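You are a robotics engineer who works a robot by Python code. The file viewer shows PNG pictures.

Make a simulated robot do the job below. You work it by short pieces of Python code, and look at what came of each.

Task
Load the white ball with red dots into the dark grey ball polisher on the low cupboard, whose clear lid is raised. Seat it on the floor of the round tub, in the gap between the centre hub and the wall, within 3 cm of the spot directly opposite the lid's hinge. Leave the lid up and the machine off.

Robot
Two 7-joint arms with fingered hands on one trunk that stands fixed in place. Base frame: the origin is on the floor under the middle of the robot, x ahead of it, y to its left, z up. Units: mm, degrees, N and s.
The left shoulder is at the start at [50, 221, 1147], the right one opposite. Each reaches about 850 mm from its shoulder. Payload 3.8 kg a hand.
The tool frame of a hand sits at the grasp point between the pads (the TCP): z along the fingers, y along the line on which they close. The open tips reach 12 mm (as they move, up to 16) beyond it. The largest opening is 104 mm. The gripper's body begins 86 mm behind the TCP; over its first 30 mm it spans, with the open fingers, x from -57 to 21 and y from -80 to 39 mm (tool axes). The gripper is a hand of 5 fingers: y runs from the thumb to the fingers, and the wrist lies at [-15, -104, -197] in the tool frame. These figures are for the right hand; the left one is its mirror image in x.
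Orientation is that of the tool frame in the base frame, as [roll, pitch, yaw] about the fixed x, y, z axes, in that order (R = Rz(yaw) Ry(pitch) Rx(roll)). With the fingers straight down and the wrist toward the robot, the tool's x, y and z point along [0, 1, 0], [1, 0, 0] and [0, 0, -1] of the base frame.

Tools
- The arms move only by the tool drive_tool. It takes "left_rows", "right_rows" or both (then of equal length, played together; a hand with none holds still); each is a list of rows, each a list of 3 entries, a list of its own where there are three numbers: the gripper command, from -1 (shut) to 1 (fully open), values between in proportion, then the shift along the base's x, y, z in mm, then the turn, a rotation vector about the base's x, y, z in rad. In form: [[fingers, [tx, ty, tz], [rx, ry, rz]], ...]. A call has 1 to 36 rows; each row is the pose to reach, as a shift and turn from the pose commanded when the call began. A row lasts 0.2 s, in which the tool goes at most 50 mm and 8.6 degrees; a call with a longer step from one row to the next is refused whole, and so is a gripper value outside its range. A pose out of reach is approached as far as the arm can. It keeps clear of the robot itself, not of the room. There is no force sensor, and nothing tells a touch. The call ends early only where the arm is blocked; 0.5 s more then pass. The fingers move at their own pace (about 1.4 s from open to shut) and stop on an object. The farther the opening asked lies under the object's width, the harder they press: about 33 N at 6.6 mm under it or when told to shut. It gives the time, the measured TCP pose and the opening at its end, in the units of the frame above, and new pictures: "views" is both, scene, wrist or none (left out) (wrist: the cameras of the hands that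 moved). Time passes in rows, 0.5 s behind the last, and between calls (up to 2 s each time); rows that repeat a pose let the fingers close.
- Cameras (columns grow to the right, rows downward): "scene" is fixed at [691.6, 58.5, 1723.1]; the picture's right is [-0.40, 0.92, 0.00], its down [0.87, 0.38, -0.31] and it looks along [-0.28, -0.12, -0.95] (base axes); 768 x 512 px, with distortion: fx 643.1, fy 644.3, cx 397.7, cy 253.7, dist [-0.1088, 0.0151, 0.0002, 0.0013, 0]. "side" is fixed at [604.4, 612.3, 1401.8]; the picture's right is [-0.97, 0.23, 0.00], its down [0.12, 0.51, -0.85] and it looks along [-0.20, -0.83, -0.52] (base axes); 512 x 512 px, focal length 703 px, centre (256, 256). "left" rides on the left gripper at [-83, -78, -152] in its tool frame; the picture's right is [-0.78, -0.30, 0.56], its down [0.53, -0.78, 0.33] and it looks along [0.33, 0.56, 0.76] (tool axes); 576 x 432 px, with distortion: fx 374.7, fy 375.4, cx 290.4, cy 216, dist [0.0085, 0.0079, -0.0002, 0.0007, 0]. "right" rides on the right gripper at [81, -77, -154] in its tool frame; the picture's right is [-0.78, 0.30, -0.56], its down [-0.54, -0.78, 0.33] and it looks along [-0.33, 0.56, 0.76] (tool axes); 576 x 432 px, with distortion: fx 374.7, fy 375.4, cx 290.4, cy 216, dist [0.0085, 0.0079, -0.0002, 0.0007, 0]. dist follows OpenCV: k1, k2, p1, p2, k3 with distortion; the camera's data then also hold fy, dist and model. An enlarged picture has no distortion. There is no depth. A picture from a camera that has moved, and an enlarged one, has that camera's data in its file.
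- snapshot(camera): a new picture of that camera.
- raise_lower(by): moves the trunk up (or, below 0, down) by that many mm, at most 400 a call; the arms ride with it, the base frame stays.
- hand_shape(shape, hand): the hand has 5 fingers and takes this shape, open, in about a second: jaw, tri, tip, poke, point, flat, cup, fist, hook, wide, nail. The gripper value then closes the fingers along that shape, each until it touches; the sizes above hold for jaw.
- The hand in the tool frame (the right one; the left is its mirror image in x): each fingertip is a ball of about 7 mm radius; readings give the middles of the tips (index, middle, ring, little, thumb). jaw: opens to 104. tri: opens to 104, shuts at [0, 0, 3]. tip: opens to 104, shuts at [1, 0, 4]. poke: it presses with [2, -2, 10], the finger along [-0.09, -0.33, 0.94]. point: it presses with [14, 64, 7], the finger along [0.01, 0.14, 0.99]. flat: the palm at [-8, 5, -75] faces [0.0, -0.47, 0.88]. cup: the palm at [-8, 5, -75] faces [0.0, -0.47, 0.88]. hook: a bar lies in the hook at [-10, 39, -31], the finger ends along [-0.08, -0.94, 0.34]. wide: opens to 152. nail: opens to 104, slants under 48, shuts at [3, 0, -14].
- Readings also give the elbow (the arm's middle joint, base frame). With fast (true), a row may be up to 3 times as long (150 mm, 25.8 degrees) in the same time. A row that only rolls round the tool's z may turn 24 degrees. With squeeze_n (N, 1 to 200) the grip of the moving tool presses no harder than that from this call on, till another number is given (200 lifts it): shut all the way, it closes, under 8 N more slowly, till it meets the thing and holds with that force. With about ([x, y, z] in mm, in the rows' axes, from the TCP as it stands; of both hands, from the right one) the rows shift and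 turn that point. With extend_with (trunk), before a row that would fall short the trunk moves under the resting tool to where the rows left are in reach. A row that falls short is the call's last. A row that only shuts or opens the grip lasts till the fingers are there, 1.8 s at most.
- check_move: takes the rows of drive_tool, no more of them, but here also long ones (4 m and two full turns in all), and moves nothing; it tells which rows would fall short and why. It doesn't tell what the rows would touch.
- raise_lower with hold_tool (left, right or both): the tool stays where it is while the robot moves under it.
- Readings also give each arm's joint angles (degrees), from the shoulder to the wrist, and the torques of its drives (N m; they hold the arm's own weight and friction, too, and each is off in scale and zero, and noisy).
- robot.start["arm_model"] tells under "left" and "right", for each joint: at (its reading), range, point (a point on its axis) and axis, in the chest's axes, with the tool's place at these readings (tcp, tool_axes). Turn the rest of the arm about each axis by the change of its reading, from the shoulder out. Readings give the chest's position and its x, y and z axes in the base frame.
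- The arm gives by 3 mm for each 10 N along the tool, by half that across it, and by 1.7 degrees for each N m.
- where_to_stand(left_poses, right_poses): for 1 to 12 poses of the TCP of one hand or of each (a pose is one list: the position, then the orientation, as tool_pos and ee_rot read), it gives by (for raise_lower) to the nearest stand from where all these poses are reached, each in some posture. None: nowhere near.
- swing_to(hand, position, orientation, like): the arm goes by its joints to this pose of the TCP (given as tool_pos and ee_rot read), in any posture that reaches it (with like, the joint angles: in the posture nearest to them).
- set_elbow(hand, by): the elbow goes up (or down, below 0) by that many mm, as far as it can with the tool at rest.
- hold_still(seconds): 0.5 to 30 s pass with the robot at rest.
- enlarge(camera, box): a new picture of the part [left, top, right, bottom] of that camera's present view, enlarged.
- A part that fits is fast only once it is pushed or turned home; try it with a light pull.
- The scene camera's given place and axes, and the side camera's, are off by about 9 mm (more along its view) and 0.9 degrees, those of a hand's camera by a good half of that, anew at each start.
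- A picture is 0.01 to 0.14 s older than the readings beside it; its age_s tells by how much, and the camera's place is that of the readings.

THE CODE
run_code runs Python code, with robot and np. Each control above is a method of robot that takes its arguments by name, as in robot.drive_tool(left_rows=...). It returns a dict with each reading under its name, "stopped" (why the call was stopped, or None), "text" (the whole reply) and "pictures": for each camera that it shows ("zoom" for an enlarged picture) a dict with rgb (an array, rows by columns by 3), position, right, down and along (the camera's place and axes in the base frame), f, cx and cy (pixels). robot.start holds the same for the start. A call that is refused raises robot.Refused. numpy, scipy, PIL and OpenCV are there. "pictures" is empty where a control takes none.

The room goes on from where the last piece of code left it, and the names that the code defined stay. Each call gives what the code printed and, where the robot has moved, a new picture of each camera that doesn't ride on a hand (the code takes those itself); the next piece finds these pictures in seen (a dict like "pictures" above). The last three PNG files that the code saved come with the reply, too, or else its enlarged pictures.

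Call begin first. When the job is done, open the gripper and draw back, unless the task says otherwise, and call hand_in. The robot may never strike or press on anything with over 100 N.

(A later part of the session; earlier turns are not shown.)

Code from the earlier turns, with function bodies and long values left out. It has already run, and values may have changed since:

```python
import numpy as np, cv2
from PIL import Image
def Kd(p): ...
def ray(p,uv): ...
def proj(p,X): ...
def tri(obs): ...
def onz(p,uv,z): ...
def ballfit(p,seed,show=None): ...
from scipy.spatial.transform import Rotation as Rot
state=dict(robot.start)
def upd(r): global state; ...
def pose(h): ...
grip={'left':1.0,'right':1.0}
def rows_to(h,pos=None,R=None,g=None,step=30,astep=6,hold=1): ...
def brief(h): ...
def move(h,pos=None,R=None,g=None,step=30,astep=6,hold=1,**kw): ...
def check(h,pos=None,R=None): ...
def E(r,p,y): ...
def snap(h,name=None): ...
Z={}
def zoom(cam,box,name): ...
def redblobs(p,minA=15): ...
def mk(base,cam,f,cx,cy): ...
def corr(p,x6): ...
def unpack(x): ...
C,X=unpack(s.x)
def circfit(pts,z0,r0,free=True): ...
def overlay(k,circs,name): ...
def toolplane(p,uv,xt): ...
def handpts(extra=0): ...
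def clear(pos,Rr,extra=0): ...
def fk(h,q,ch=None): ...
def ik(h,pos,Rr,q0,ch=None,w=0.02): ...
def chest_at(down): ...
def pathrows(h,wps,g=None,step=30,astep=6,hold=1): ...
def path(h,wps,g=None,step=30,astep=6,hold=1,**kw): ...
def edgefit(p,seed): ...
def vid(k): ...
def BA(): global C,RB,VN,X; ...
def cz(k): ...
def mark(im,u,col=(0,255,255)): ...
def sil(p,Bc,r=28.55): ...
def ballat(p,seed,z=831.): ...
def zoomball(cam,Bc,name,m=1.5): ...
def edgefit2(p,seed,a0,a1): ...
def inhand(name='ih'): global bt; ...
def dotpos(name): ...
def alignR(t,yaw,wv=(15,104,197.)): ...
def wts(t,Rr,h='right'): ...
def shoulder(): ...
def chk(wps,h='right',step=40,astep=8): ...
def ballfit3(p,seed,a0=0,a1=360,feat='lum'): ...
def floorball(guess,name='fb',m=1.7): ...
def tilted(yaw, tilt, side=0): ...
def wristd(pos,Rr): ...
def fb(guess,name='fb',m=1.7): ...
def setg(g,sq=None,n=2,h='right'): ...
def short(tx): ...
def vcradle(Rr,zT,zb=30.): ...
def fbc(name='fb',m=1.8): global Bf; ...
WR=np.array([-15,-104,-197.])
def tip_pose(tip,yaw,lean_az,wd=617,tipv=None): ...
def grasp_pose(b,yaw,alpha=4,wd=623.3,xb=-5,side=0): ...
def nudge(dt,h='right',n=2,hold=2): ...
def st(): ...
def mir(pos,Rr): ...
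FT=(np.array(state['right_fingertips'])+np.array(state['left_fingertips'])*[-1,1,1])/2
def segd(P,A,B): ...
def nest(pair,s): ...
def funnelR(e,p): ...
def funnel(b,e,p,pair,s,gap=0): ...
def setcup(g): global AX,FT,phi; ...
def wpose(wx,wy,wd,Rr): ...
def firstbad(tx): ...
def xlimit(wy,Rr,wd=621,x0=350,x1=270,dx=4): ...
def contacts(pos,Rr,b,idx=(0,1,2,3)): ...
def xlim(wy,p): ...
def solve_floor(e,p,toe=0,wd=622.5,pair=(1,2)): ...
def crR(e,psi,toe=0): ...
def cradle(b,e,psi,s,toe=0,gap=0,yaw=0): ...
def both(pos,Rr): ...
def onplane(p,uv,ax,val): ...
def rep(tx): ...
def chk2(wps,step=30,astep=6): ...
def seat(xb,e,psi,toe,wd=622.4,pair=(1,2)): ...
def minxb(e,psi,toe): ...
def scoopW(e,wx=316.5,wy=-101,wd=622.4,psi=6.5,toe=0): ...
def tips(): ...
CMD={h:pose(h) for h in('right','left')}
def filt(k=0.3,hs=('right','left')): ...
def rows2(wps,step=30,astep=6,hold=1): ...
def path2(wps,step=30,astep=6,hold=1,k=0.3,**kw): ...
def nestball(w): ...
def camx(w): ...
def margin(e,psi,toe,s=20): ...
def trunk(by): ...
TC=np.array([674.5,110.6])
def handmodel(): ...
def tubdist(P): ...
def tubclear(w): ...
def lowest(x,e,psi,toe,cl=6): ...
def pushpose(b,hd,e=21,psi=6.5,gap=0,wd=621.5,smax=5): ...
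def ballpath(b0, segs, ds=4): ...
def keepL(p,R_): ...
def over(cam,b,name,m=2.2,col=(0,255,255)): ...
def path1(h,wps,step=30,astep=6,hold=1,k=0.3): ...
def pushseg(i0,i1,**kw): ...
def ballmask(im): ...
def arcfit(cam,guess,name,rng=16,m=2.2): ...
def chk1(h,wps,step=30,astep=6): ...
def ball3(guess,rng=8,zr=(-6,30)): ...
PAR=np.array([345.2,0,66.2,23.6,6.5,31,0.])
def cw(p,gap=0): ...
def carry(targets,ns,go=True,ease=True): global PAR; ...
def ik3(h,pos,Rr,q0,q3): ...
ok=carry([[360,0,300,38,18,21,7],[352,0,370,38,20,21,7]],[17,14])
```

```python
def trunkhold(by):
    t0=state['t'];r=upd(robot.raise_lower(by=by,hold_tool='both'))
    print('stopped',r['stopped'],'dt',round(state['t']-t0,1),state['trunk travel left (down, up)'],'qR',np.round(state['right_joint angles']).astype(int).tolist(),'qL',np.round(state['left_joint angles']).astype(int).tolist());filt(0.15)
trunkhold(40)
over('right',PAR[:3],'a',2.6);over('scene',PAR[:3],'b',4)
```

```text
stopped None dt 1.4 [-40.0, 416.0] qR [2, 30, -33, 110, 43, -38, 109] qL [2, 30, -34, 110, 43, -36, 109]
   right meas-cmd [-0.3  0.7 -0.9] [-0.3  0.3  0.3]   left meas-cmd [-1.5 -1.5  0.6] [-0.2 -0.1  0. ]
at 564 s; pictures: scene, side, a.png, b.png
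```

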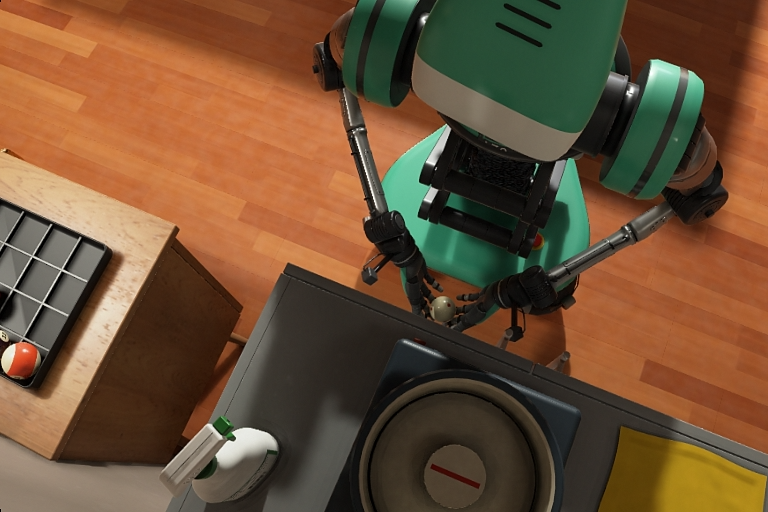

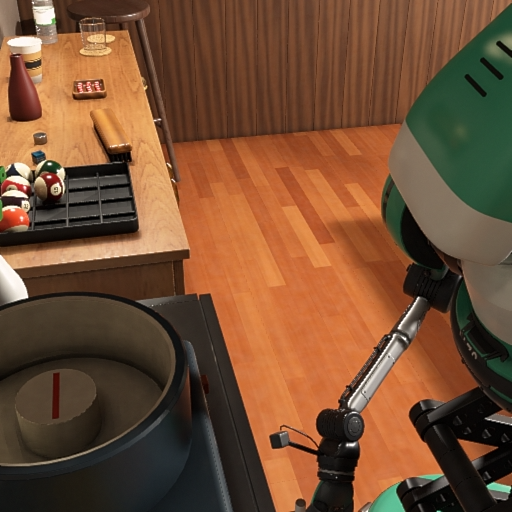

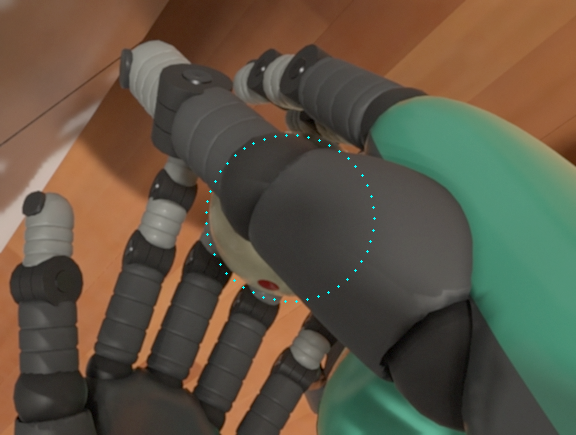

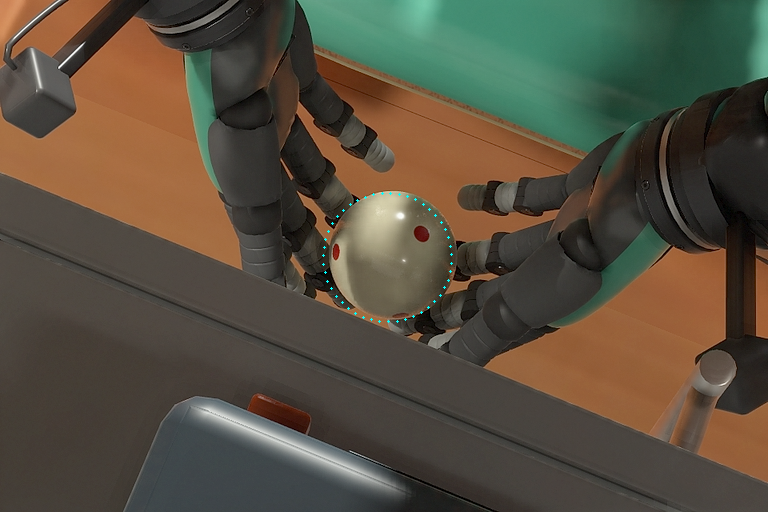

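```python
trunkhold(100)
ok=carry([[352,0,540,38,20,21,7]],[22]);print(ok);filt(0.3)
assert ok
over('scene',PAR[:3],'a',4)
trunkhold(160)
over('scene',PAR[:3],'b',4);T=tips()
```

```text
stopped None dt 2.2 [-140.0, 316.0] qR [11, 20, -44, 71, 74, -25, 78] qL [12, 21, -46, 71, 76, -24, 78]
   right meas-cmd [-1.2  1.2 -1.1] [-0.2  0.   0.1]   left meas-cmd [-0.3 -1.9 -1.1] [-0.2 -0.1  0.2]
(22, 'ok')
stopped None qR [-1, 32, -34, 114, 44, -44, 116] qL [0, 33, -35, 114, 44, -43, 118]
   right meas-cmd [-1.2  2.1  0.2] [-0.2  0.2  0.4]   left meas-cmd [ 0.2 -0.9 -1.2] [-0.2 -0.1  0.2]
True
   right meas-cmd [-1.2  2.1  0.2] [-0.2  0.2  0.4]   left meas-cmd [ 0.2 -0.9 -1.2] [-0.2 -0.1  0.2]
stopped None dt 3.1 [-300.0, 156.0] qR [8, 16, -44, 60, 81, -28, 72] qL [9, 16, -45, 59, 82, -27, 71]
   right meas-cmd [-1.3 -0.  -0.4] [ 0.1 -0.  -0.3]   left meas-cmd [ 1.7 -1.6  0. ] [-0.1 -0.1  0.1]
right wrist [ 284.4 -158.9  722.9] wd 567.2 tips [[387.6, -20.6, 521.7], [365.9, -15.0, 502.7], [337.9, -14.7, 506.8], [305.8, -22.3, 521.4], [410.0, -35.9, 577.1]] tq [6.16, -0.87, 0.45, 7.52]
left wrist [287.7 157.8 722.5] wd 569.1 tips [[392.1, 19.4, 520.5], [369.5, 13.8, 504.1], [341.6, 12.8, 506.5], [309.9, 21.2, 520.7], [412.9, 34.7, 578.4]] tq [6.86, -1.1, 2.01, 6.83]
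at 575 s; pictures: scene, side, a.png, b.png
```

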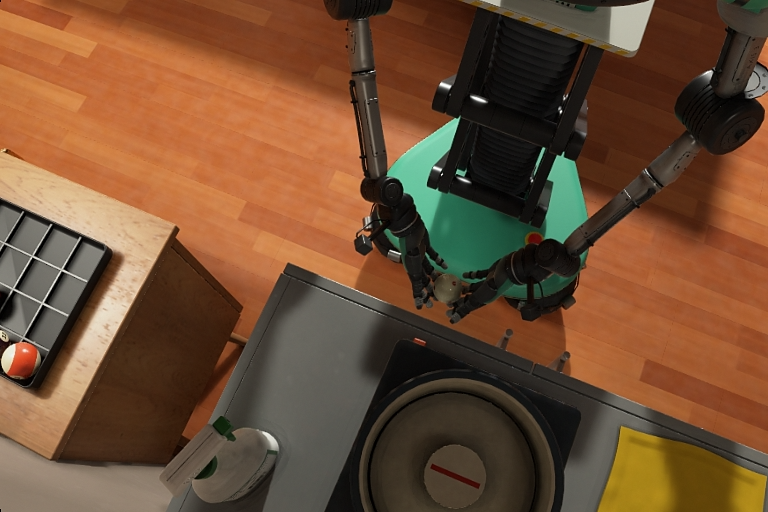

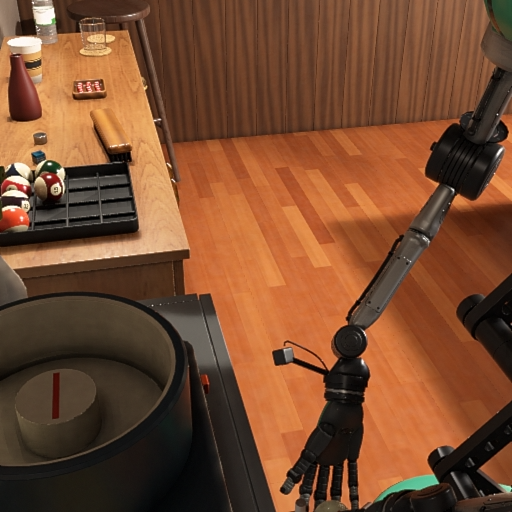

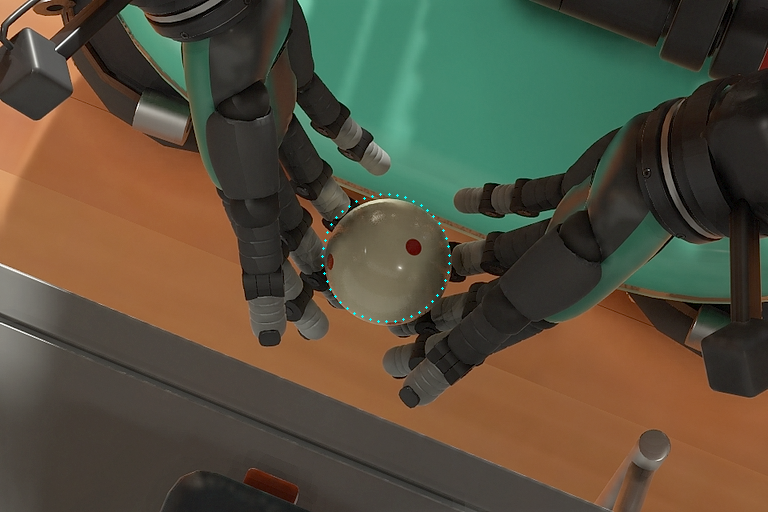

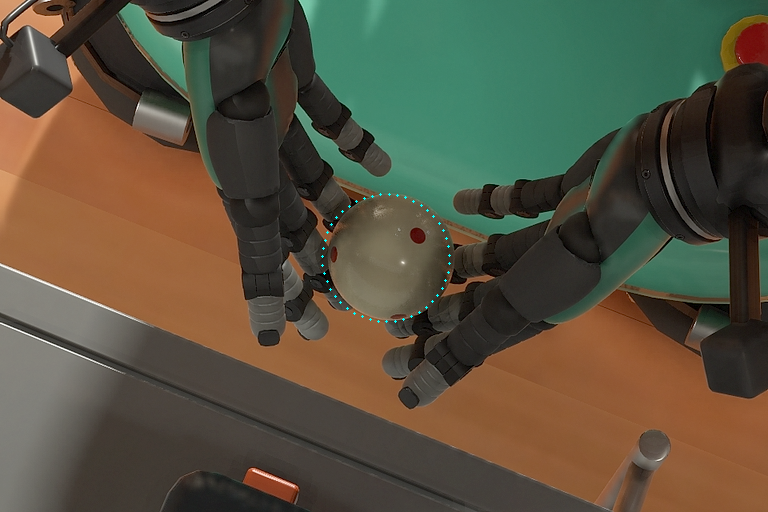

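```python
filt(0.4)
ok=carry([[352,0,720,38,20,21,7]],[22]);assert ok;filt(0.3)
trunkhold(155)
over('scene',PAR[:3],'a',4)
ok=carry([[355,0,830,38,20,21,7],[385,0,930,38,20,21,7]],[14,13]);assert ok;filt(0.3)
over('scene',PAR[:3],'b',4);T=tips()
```

```text
right meas-cmd [-1.1 -0.  -0.3] [ 0.1 -0.  -0.2]   left meas-cmd [ 1.5 -1.4  0. ] [-0.1 -0.   0. ]
(22, 'ok')
stopped None qR [0, 33, -38, 107, 50, -44, 118] qL [1, 34, -40, 107, 50, -44, 119]
   right meas-cmd [0.7 0.6 0.6] [-0.   0.  -0.2]   left meas-cmd [ 0.6 -0.5  1.1] [ 0.1 -0.1 -0. ]
   right meas-cmd [0.7 0.6 0.6] [-0.   0.  -0.2]   left meas-cmd [ 0.6 -0.5  1.1] [ 0.1 -0.1 -0. ]
stopped None dt 3.1 [-455.0, 1.0] qR [7, 18, -45, 64, 77, -29, 79] qL [7, 19, -47, 64, 78, -28, 80]
   right meas-cmd [ 0.1  0.3 -1.9] [0.1 0.  0. ]   left meas-cmd [-0.9 -0.9 -0.9] [-0.1  0.  -0.1]
(27, 'ok')
stopped None qR [7, 33, -38, 107, 54, -52, 122] qL [7, 34, -40, 108, 54, -51, 123]
   right meas-cmd [ 0.7  0.4 -0. ] [-0.   0.  -0.2]   left meas-cmd [ 0.3  1.4 -0.8] [ 0.  -0.1  0.2]
   right meas-cmd [ 0.7  0.4 -0. ] [-0.   0.  -0.2]   left meas-cmd [ 0.3  1.4 -0.8] [ 0.  -0.1  0.2]
right wrist [ 319.7 -158.9 1113.5] wd 416.8 tips [[422.9, -21.0, 912.1], [402.3, -14.3, 894.7], [373.2, -14.4, 896.2], [341.1, -22.6, 911.8], [445.2, -36.2, 967.4]] tq [8.44, 0.4, 3.26, 8.22]
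left wrist [ 319.1  160.7 1112.6] wd 416.7 tips [[423.6, 22.9, 910.1], [402.1, 16.3, 894.1], [373.0, 18.7, 896.2], [341.4, 24.7, 910.3], [444.3, 38.1, 968.0]] tq [8.62, 0.24, 4.58, 6.91]
at 589 s; pictures: scene, side, a.png, b.png
```

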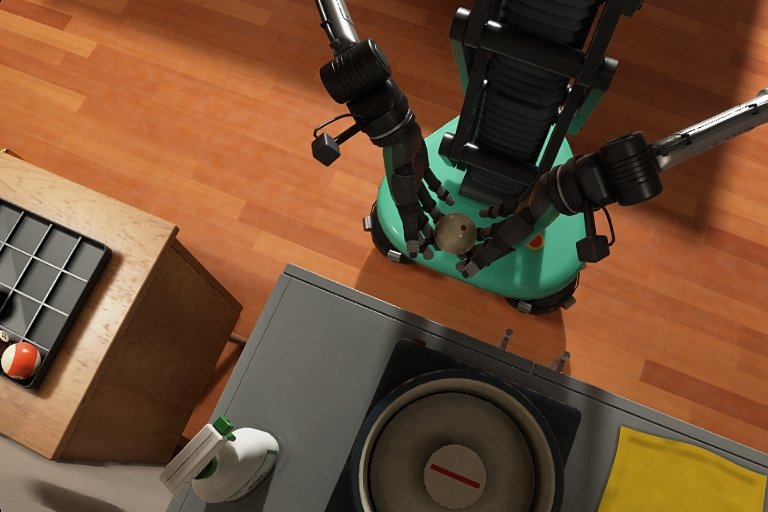

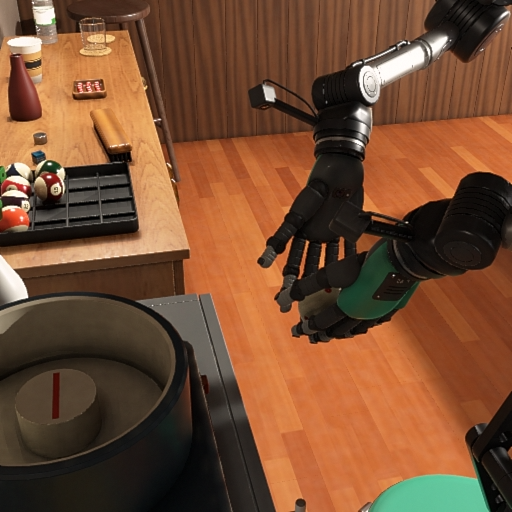

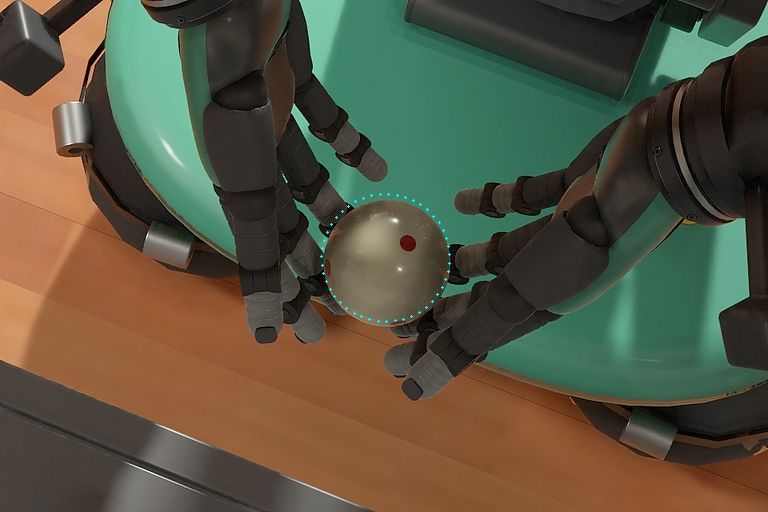

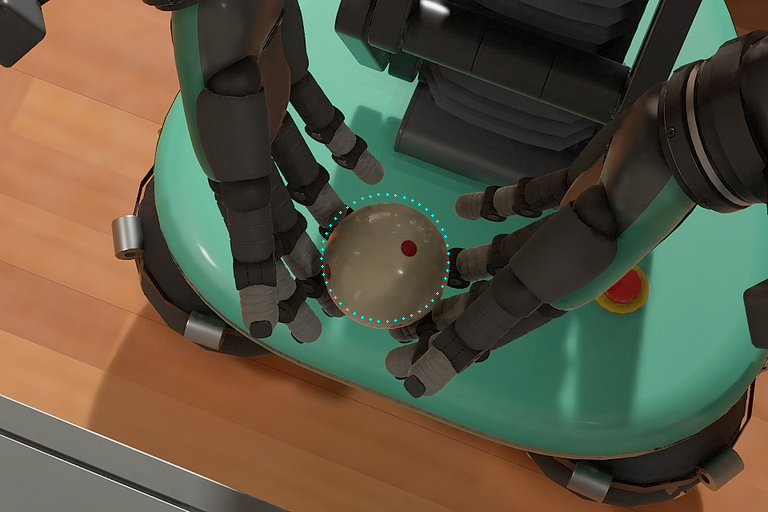

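```python
ok=carry([[455,50,1050,36,20,22,7]],[22]);assert ok;filt(0.3)
over('scene',PAR[:3],'b',4);T=tips();print(state['right_elbow'],state['left_elbow'])
carry([[560,110.6,1055,34,20,22,7],[609,110.6,1045,30,18,20,7]],[16,10],go=False)
```

```text
(22, 'ok')
stopped None qR [26, 23, -39, 106, 52, -70, 134] qL [22, 38, -32, 110, 66, -67, 127]
   right meas-cmd [-0.6 -2.2  0.5] [-0.1 -0.3  0.4]   left meas-cmd [-0.6  0.7  1.2] [ 0.3 -0.1  0.2]
   right meas-cmd [-0.6 -2.2  0.5] [-0.1 -0.3  0.4]   left meas-cmd [-0.6  0.7  1.2] [ 0.3 -0.1  0.2]
right wrist [ 388.5 -104.9 1238.1] wd 422.5 tips [[492.7, 26.6, 1032.9], [471.9, 30.8, 1013.9], [443.3, 31.2, 1017.1], [410.9, 24.2, 1031.8], [514.6, 13.6, 1089.1]] tq [12.47, -1.81, 3.86, 7.48]
left wrist [ 387.4  202.3 1239.6] wd 404.9 tips [[493.0, 72.7, 1032.4], [470.2, 66.9, 1014.8], [442.5, 68.9, 1018.1], [410.8, 74.4, 1032.3], [513.5, 85.5, 1090.9]] tq [11.33, 2.0, 6.04, 5.55]
[157.7, -315.2, 1147.2] [125.9, 391.4, 1173.4]
(26, 'ok')
at 594 s; pictures: scene, side, b.png
```

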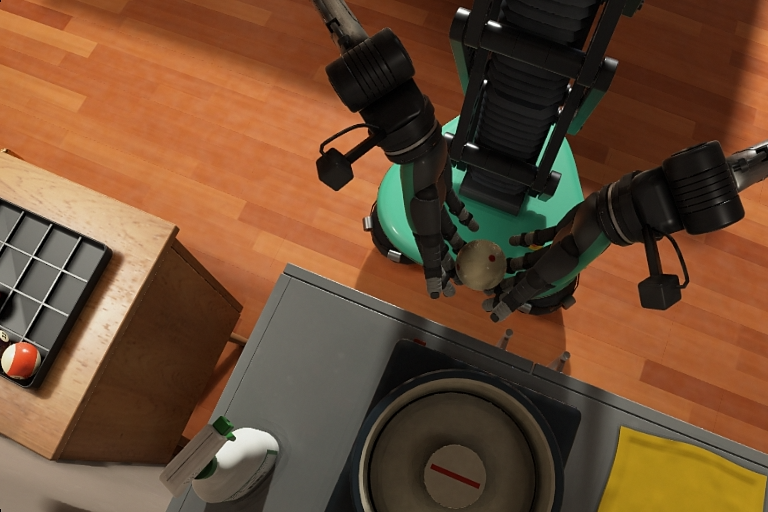

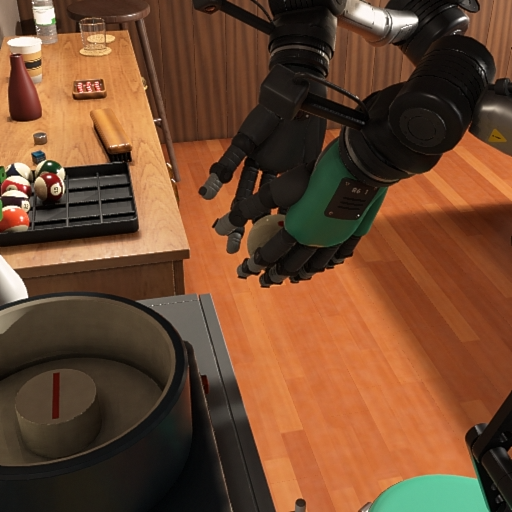

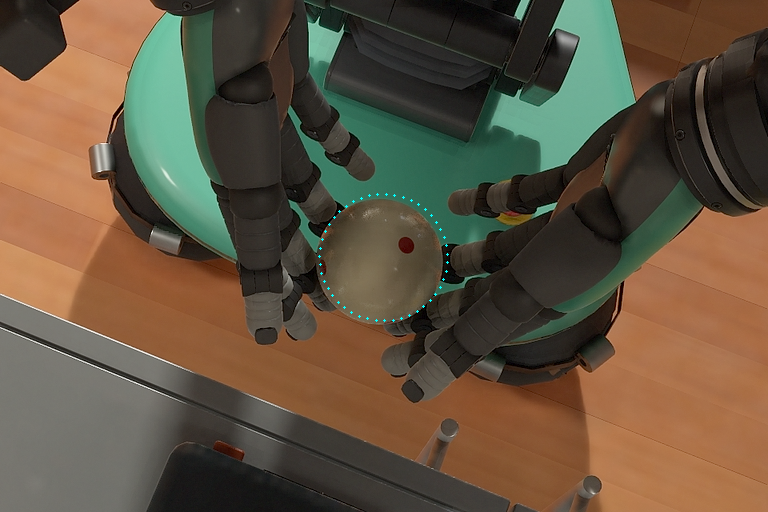

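```python
ok=carry([[560,110.6,1055,34,20,22,7],[612,110.6,1048,32,20,20,7]],[18,11]);assert ok;filt(0.3)
over('scene',PAR[:3],'b',5);T=tips();print(state['right_elbow'],state['left_elbow'])
snap('right','r.png');snap('left','l.png')
```

```text
(29, 'ok')
stopped None qR [55, -1, -43, 52, 56, -63, 117] qL [47, 25, -34, 67, 70, -72, 103]
   right meas-cmd [-0.3 -0.2  0.9] [-0.2 -0.   0.2]   left meas-cmd [ 0.4 -1.4 -0.9] [ 0.1 -0.   0. ]
   right meas-cmd [-0.3 -0.2  0.9] [-0.2 -0.   0.2]   left meas-cmd [ 0.4 -1.4 -0.9] [ 0.1 -0.   0. ]
right wrist [ 543.9  -29.5 1248.4] wd 583.8 tips [[649.2, 86.7, 1034.8], [628.5, 89.7, 1015.4], [599.6, 90.5, 1017.8], [567.4, 84.5, 1033.5], [670.8, 77.7, 1091.8]] tq [18.03, -3.42, 2.96, 8.31]
left wrist [ 544.1  249.2 1246.3] wd 552.6 tips [[650.7, 133.1, 1031.7], [628.1, 128.6, 1013.7], [600.4, 128.6, 1016.4], [568.5, 135.1, 1031.2], [670.8, 142.0, 1091.1]] tq [16.88, 1.04, 5.46, 6.6]
[261.6, -198.4, 1235.8] [224.7, 326.5, 1217.7]
view right 29
view left 15
at 600 s; pictures: scene, side, b.png, r.png, l.png
```

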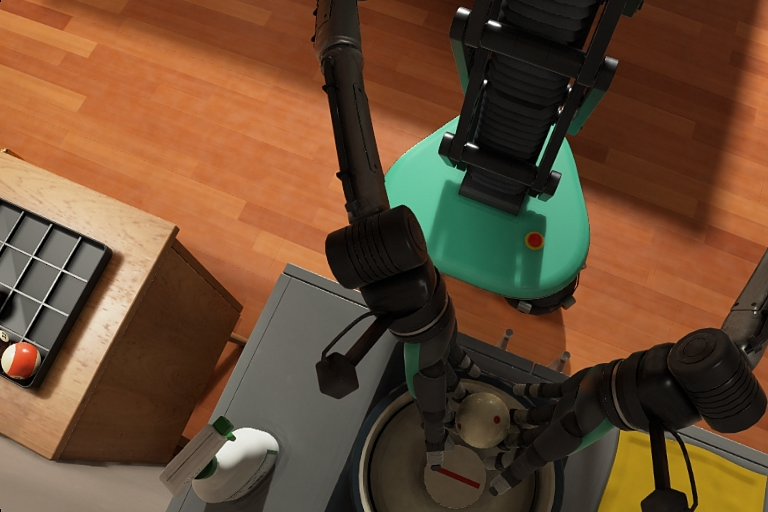

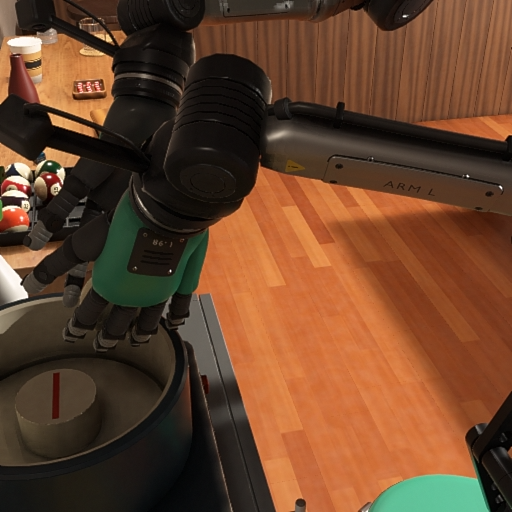

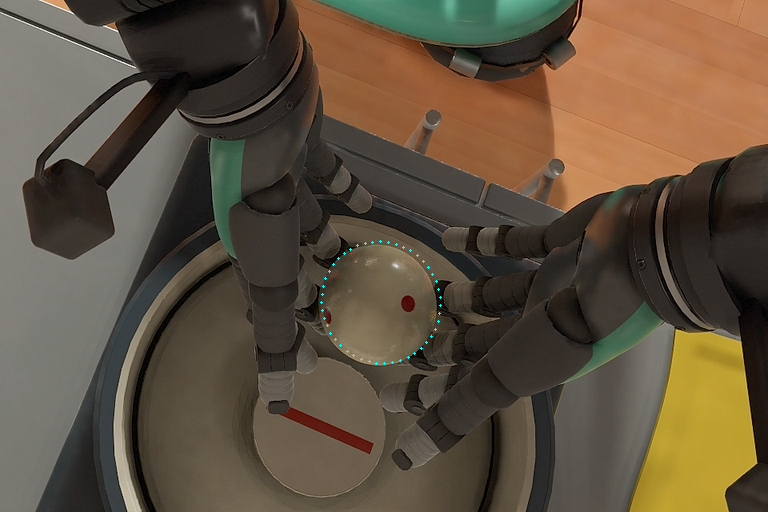

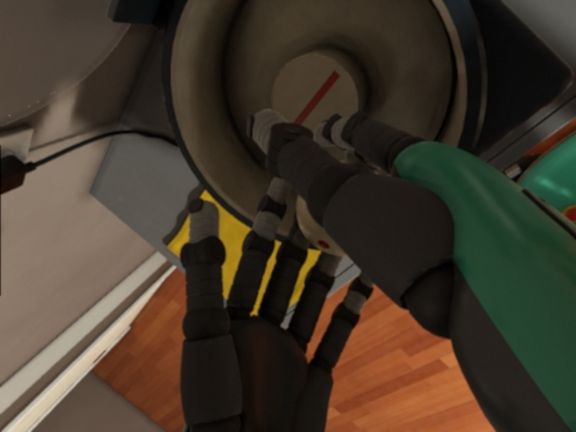

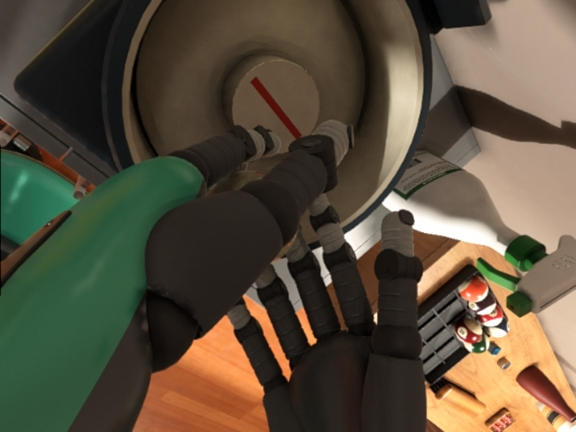

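```python
def circ(r,z,n=72): return np.array([[TC[0]+r*np.cos(t),TC[1]+r*np.sin(t),z] for t in np.linspace(0,2*np.pi,n,endpoint=False)])
def tubover(cam,name,ball=None,box=None):
    if box is None: p=robot.snapshot(camera=cam)['pictures'][cam]
    else: p=zoom(cam,box,name)
    p=corr(p,C[cam]);im=np.clip((p['rgb']/255.)**0.7*255,0,255).astype(np.uint8).copy()
    for P,col in[(circ(104,983),(0,255,0)),(circ(120,983),(0,255,0)),(circ(35.6,952,36),(255,0,255))]+([(None,(0,255,255))] if ball is not None else []):
        for u in (proj(p,P) if P is not None else sil(p,np.array(ball,float))): cv2.circle(im,(int(round(u[0])),int(round(u[1]))),1,col,-1)
    Image.fromarray(im).save(name+'.png');return p
tubover('right','a');tubover('left','b')
print(tubclear(cw([612,110.6,1025,30,18,18,7])))
ok=carry([[612,110.6,1025,30,18,18,7]],[9]);assert ok
trunkhold(-130)
res=[]
for x in [608,610]:
  for e in [20,23,26]:
    for psi in [3,6,9]:
      for toe in [0,5,10]:
        lo=lowest(x,e,psi,toe,5);w=cradle([x,110.6,lo[0]+5],e,psi,8,toe) if lo else None
        if lo: res.append((float(lo[0]),round(wristd(w[0],w[1])),x,e,psi,toe))
res.sort();print([r_ for r_ in res if r_[1]<=615][:12])
```

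```text
(np.float64(22.10355170054199), 35)
(9, 'ok')
stopped None qR [58, -2, -50, 45, 62, -60, 116] qL [48, 23, -35, 63, 70, -72, 101]
   right meas-cmd [ 0.6  0.  -0.2] [-0.  -0.2 -0.2]   left meas-cmd [-0.3 -1.8  0.7] [-0.2 -0.3  0.3]
stopped None dt 2.7 [-325.0, 131.0] qR [67, 3, -47, 62, 61, -75, 129] qL [58, 28, -33, 75, 72, -85, 114]
   right meas-cmd [0.9 0.7 0.9] [-0.  -0.3 -0.2]   left meas-cmd [-0.5 -0.7  2.1] [ 0.  -0.2 -0.2]
[(980.0, 615, 608, 20, 6, 5), (982.0, 604, 610, 20, 9, 5), (982.0, 609, 608, 20, 9, 10), (982.0, 610, 610, 20, 6, 0), (982.0, 611, 610, 20, 9, 10), (982.0, 613, 610, 23, 6, 5), (984.0, 597, 610, 20, 9, 0), (984.0, 600, 610, 23, 9, 5), (984.0, 602, 608, 20, 9, 5), (984.0, 605, 610, 23, 6, 0), (984.0, 607, 608, 23, 9, 10), (984.0, 609, 610, 23, 9, 10)]
at 606 s; pictures: scene, side, a.png, b.png
```

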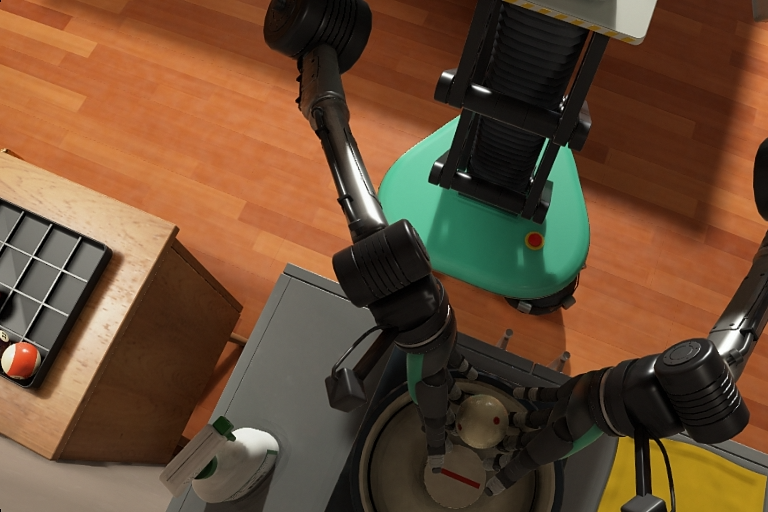

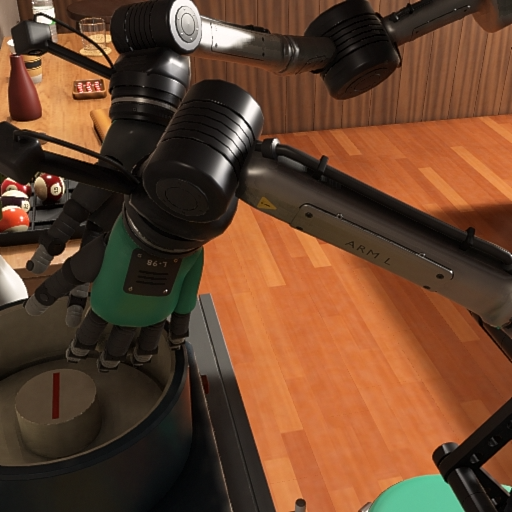

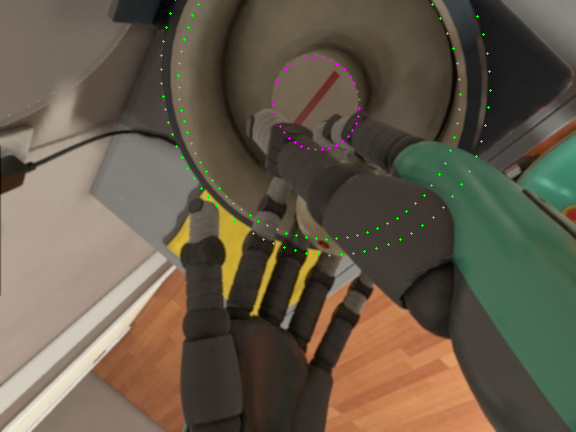

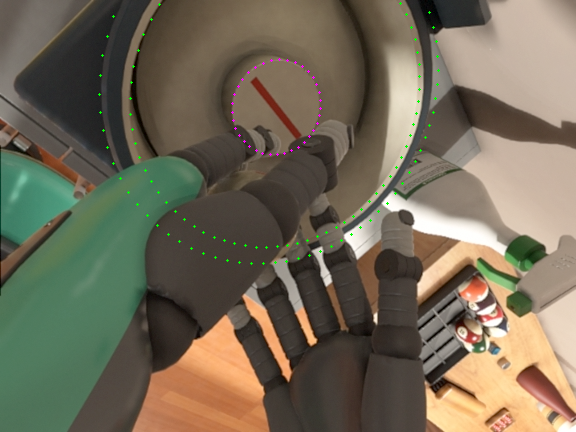

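```python
T1=[608,110.6,1010,24,9,18,5];T2=[607.5,110.6,992,21,7,11,5]
print([tubclear(cw(np.array(PAR)+(np.array(T1)-PAR)*t)) for t in (0.5,1)],tubclear(cw(T2)))
filt(0.3)
ok=carry([T1,T2],[18,12]);assert ok
T=tips()
over('scene',PAR[:3],'a',4);zoom('side',[20,260,240,480],'b')
```

```text
[(np.float64(16.569636196231084), 35), (np.float64(11.71614733248353), 35)] (np.float64(8.264909563897103), 33)
   right meas-cmd [0.7 0.6 0.7] [-0.  -0.2 -0.2]   left meas-cmd [-0.5 -0.6  1.8] [ 0.  -0.2 -0.2]
(30, 'ok')
stopped None qR [89, -4, -83, 35, 99, -72, 122] qL [67, 21, -40, 62, 68, -94, 112]
   right meas-cmd [ 0.1  0.1 -0.8] [-0.   0.1  0. ]   left meas-cmd [ 0.1 -0.2 -1. ] [ 0.1  0.  -0.1]
right wrist [ 587.5   10.5 1232.2] wd 608.9 tips [[643.7, 83.4, 983.7], [620.1, 82.2, 969.3], [591.8, 80.3, 977.1], [563.5, 77.4, 998.4], [675.7, 87.6, 1036.2]] tq [19.29, -2.59, 4.54, 2.88]
left wrist [ 587.4  210.4 1232.1] wd 563.5 tips [[644.7, 138.2, 982.4], [620.1, 138.0, 969.3], [593.0, 140.3, 976.0], [564.2, 144.3, 997.7], [675.5, 133.1, 1037.5]] tq [19.13, -1.11, 5.57, 5.59]
at 613 s; pictures: scene, side, a.png, b.png
```

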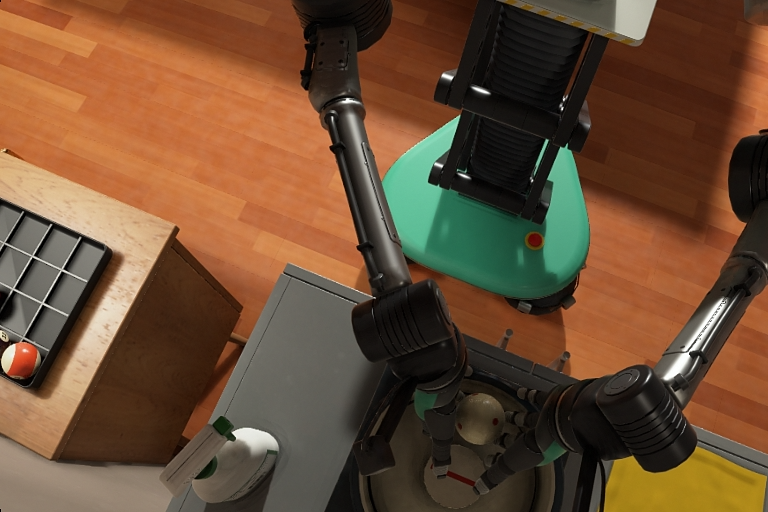

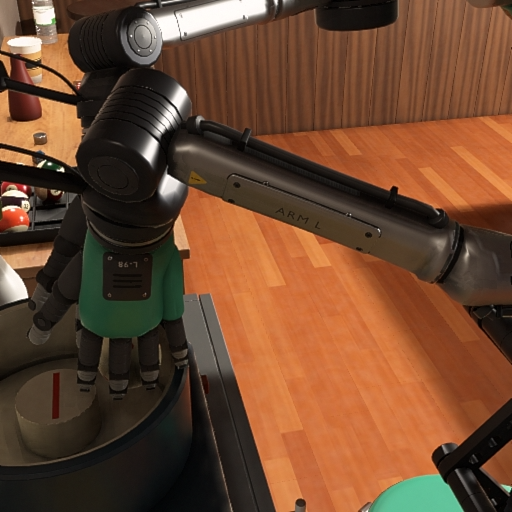

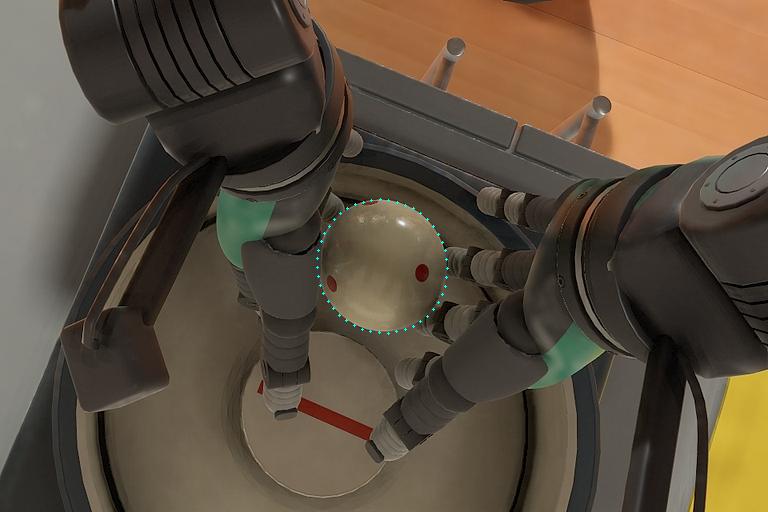

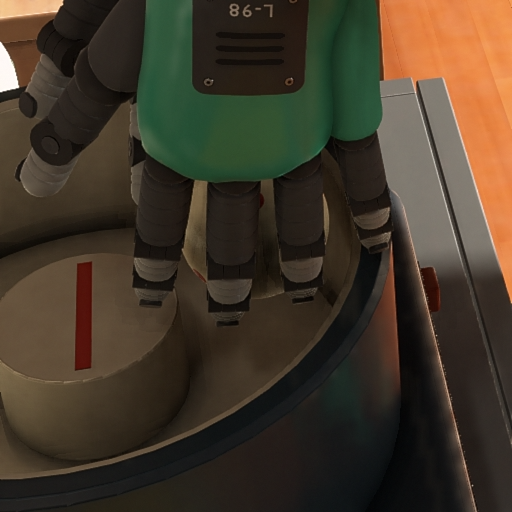

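```python
P3=PAR+[0,0,-4,0,0,0,0]
W=[cw(PAR+(P3-PAR)*t) for t in (0.33,0.67,1)]+[cw(P3,gap=g) for g in np.arange(0.6,13.3,0.6)]
print([round(tubclear(w)[0],1) for w in W[::4]],chk2(W,45,8))
path2(W,45,8,hold=4,k=0.3);T=tips()
over('scene',[604.5,110.6,938.5],'a',4);zoom('side',[20,260,240,480],'b')
```

```text
[np.float64(7.6), np.float64(4.9), np.float64(4.9), np.float64(4.3), np.float64(3.3), np.float64(2.2), np.float64(1.2)] (25, 'ok')
stopped None qR [88, -1, -83, 39, 98, -71, 123] qL [66, 22, -40, 62, 69, -94, 111]
   right meas-cmd [ 0.5  0.8 -1.9] [ 0.3  0.1 -0. ]   left meas-cmd [ 0.5 -2.  -1. ] [-0.1 -0.1 -0. ]
right wrist [ 587.8   -2.9 1226.4] wd 604.7 tips [[644.1, 71.2, 978.3], [620.1, 70.8, 965.0], [592.9, 69.1, 969.7], [563.8, 65.2, 993.0], [676.1, 75.1, 1030.8]] tq [18.9, -0.56, 4.18, 2.28]
left wrist [ 587.3  222.4 1227.6] wd 563.8 tips [[645.2, 149.4, 978.2], [620.6, 149.1, 965.1], [593.0, 151.1, 971.9], [564.6, 155.4, 993.4], [675.8, 144.6, 1033.4]] tq [18.3, 0.47, 5.78, 4.81]
at 619 s; pictures: scene, side, a.png, b.png
```

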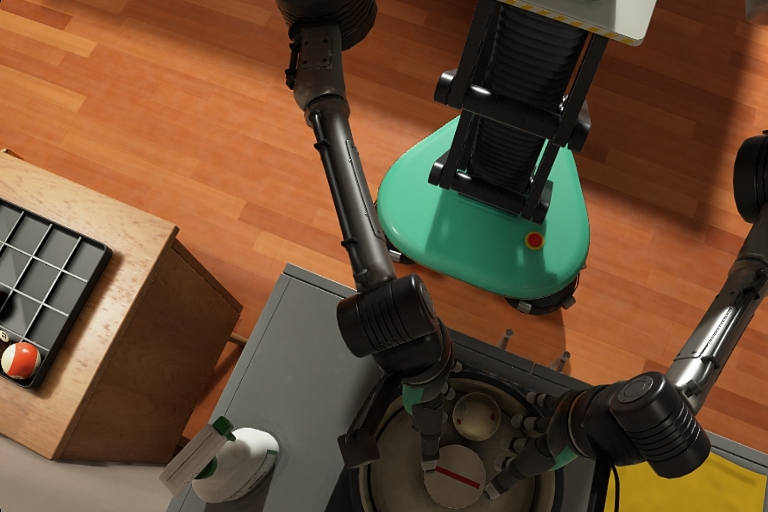

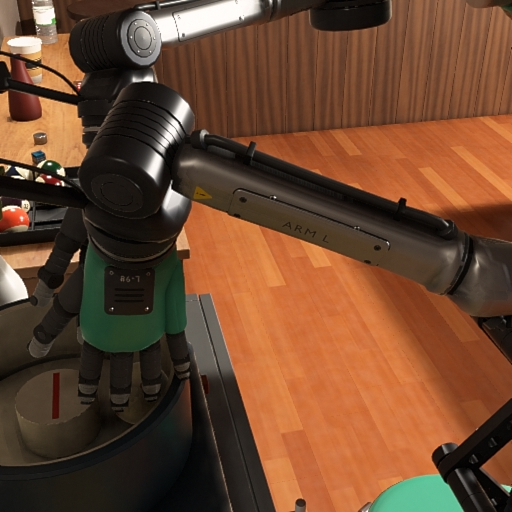

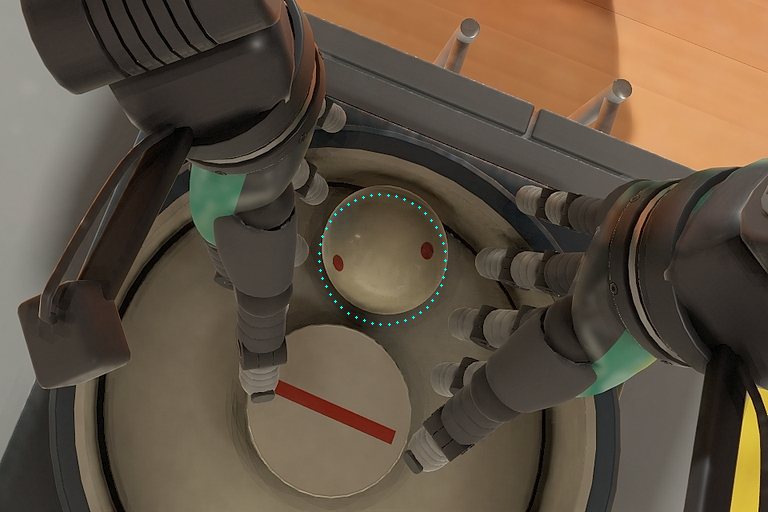

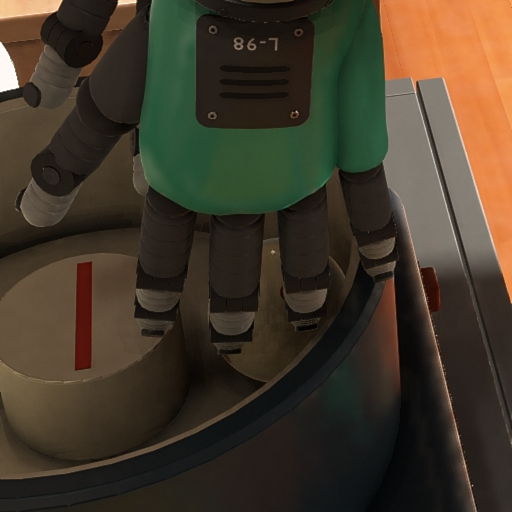

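```python
W=[cw(P3+[0,0,25,0,0,0,0],gap=14),cw(P3+[-5,0,75,0,3,0,0],gap=20)]
print(chk2(W,12,2));path2(W,12,2)
W=[cw([560,100,1085,26,16,11,5],gap=50),cw([450,40,1085,30,20,11,5],gap=110)]
c=chk2(W,25,3);print(c);assert c[1]=='ok'
path2(W,25,3)
over('scene',[604.5,110.6,938.5],'a',5);zoom('side',[0,260,240,500],'b')
```

```text
(8, 'ok')
stopped None qR [94, 5, -80, 50, 97, -75, 131] qL [70, 25, -38, 68, 71, -99, 116]
   right meas-cmd [-0.4  0.  -1. ] [ 0.1  0.2 -0.2]   left meas-cmd [-0.   0.3 -0.2] [0.1 0.2 0.2]
(10, 'ok')
stopped None qR [88, 63, -77, 122, 95, -60, 148] qL [36, 51, -14, 121, 84, -90, 135]
   right meas-cmd [ 0.2 -1.3  0.9] [0.1 0.2 0. ]   left meas-cmd [-0.8  0.4  0.7] [-0.2  0.3 -0.1]
at 624 s; pictures: scene, side, a.png, b.png
```

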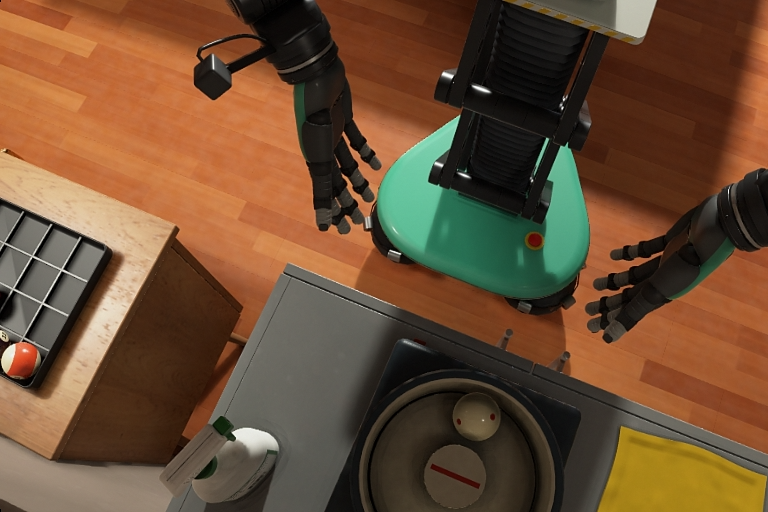

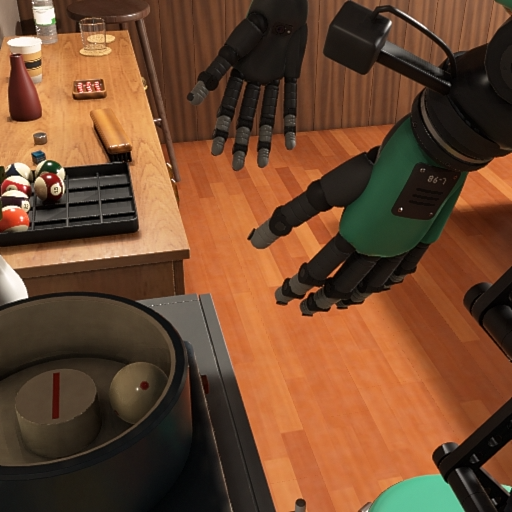

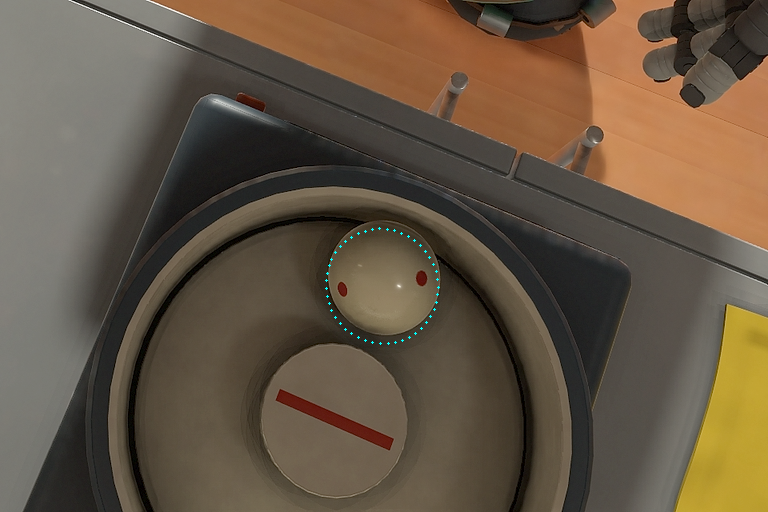

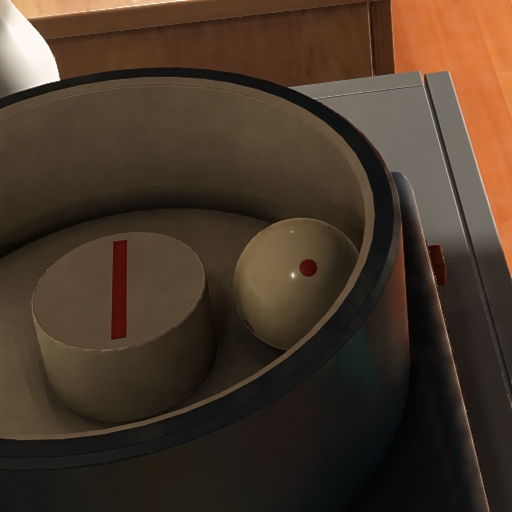

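```python
ps=corr(Z['a'],C['scene']);pd=corr(Z['b'],C['side'])
X,e_=tri([(ps,(384.5,278)),(pd,(299,284))]);print('ball',X,e_)
H,e2=tri([(ps,(334,420)),(pd,(119,291))]);print('hub top',H,e2)
pL,RL=CMD['left'];wL=pL+RL.apply(np.array(WR)*[-1,1,1])
Rn=Rot.from_euler('y',-42,degrees=True)*RL;pn=wL+[-40,0,-30]-Rn.apply(np.array(WR)*[-1,1,1])
print(pn,[(pn+Rn.apply(t*[-1,1,1])).round() for t in FT])
c=chk2([CMD['right']+(pn,Rn)],25,5);print(c);assert c[1]=='ok'
path2([CMD['right']+(pn,Rn)],25,5)
pf=snap('left','lid.png')
```

```text
ball [600.53 110.81 938.53] [0.1, 0.1]
hub top [674.81 110.84 950.22] [0.1, 0.1]
[ 490.18  136.82 1206.47] [array([ 562.,  180., 1180.]), array([ 558.,  175., 1151.]), array([ 536.,  175., 1133.]), array([ 502.,  178., 1123.]), array([ 538.,  188., 1236.])]
(9, 'ok')
stopped None qR [88, 63, -77, 122, 95, -60, 148] qL [21, 50, -4, 130, 63, -59, 116]
   right meas-cmd [ 0.5 -0.7  0.4] [ 0.1  0.2 -0.1]   left meas-cmd [-0.3 -1.7 -0.6] [-0.2 -0.1  0.1]
view left 16
at 626 s; pictures: scene, side, lid.png
```

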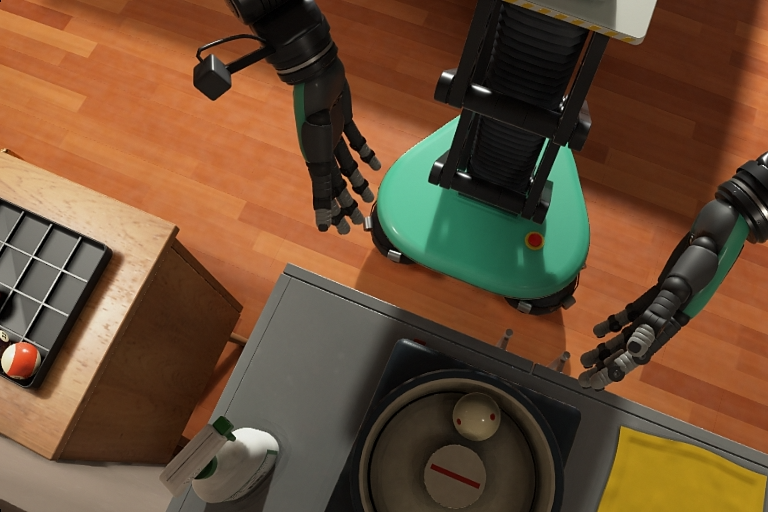

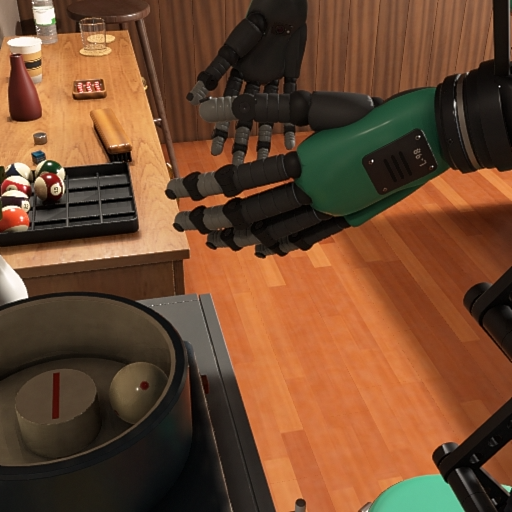

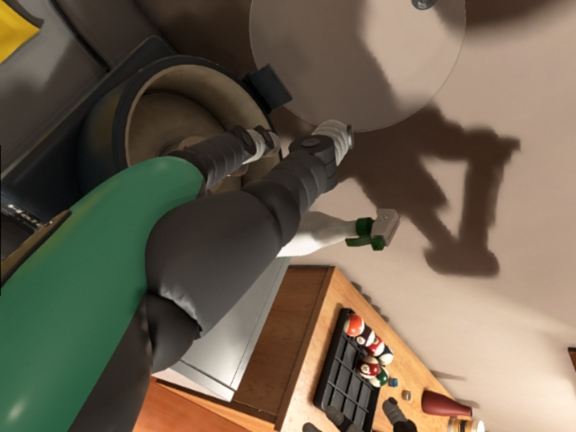

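```python
pc=corr(pf,C['left']);print('hinge model px',proj(pc,[808,111,1015]),proj(pc,[808,111,995]))
for x in (800,808,816):
    o,v=ray(pc,(267,88));Hh=o+v*(x-o[0])/v[0];d=(Hh[:2]-TC)/np.linalg.norm(Hh[:2]-TC);spot=TC-d*70
    print('hinge',Hh.round(),'opposite spot',spot.round(1),'ball off by %.1f'%np.linalg.norm(X[:2]-spot))
w=cw([385,0,1040,30,25,11,5],gap=130)
c=chk2([w],25,5);print(c);assert c[1]=='ok'
path2([w],25,5)
rows=[[1,[0,0,0],[0,0,0]]]*4;upd(robot.drive_tool(left_rows=rows,right_rows=rows));grip['left']=grip['right']=1
upd(robot.hold_still(seconds=5));tips()
over('scene',X,'a',5);zoom('side',[0,260,240,500],'b')
st0=robot.start['pictures']
Image.fromarray(np.concatenate([st0['scene']['rgb'],st0['side']['rgb']],1)).save('start.png')
```

```text
hinge model px [[280.58  80.83]] [[269.4   85.91]]
hinge [800. 113. 997.] opposite spot [604.5 109.3] ball off by 4.3
hinge [808. 110. 990.] opposite spot [604.5 111. ] ball off by 4.0
hinge [816. 107. 983.] opposite spot [604.5 112.6] ball off by 4.4
(8, 'ok')
stopped None qR [80, 86, -79, 140, 89, -49, 144] qL [10, 55, -3, 140, 74, -79, 140]
   right meas-cmd [ 0.3  1.2 -0.3] [-0.1 -0.   0.2]   left meas-cmd [ 0.4 -0.  -0.2] [ 0.1 -0.   0.1]
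right wrist [ 288.6 -261.9 1243.4] wd 268.9 tips [[423.4, -178.6, 1029.4], [401.1, -172.2, 1008.1], [370.3, -168.9, 1007.4], [335.6, -170.9, 1021.4], [435.5, -169.0, 1095.2]] tq [6.97, 1.47, 5.55, 1.44]
left wrist [ 287.7  262.  1244. ] wd 267.9 tips [[423.3, 179.8, 1029.5], [402.3, 176.2, 1008.9], [370.7, 172.6, 1007.4], [336.9, 171.5, 1021.8], [434.8, 170.4, 1097.1]] tq [7.76, 5.73, 5.85, 2.81]
at 635 s; pictures: scene, side, a.png, b.png, start.png
```

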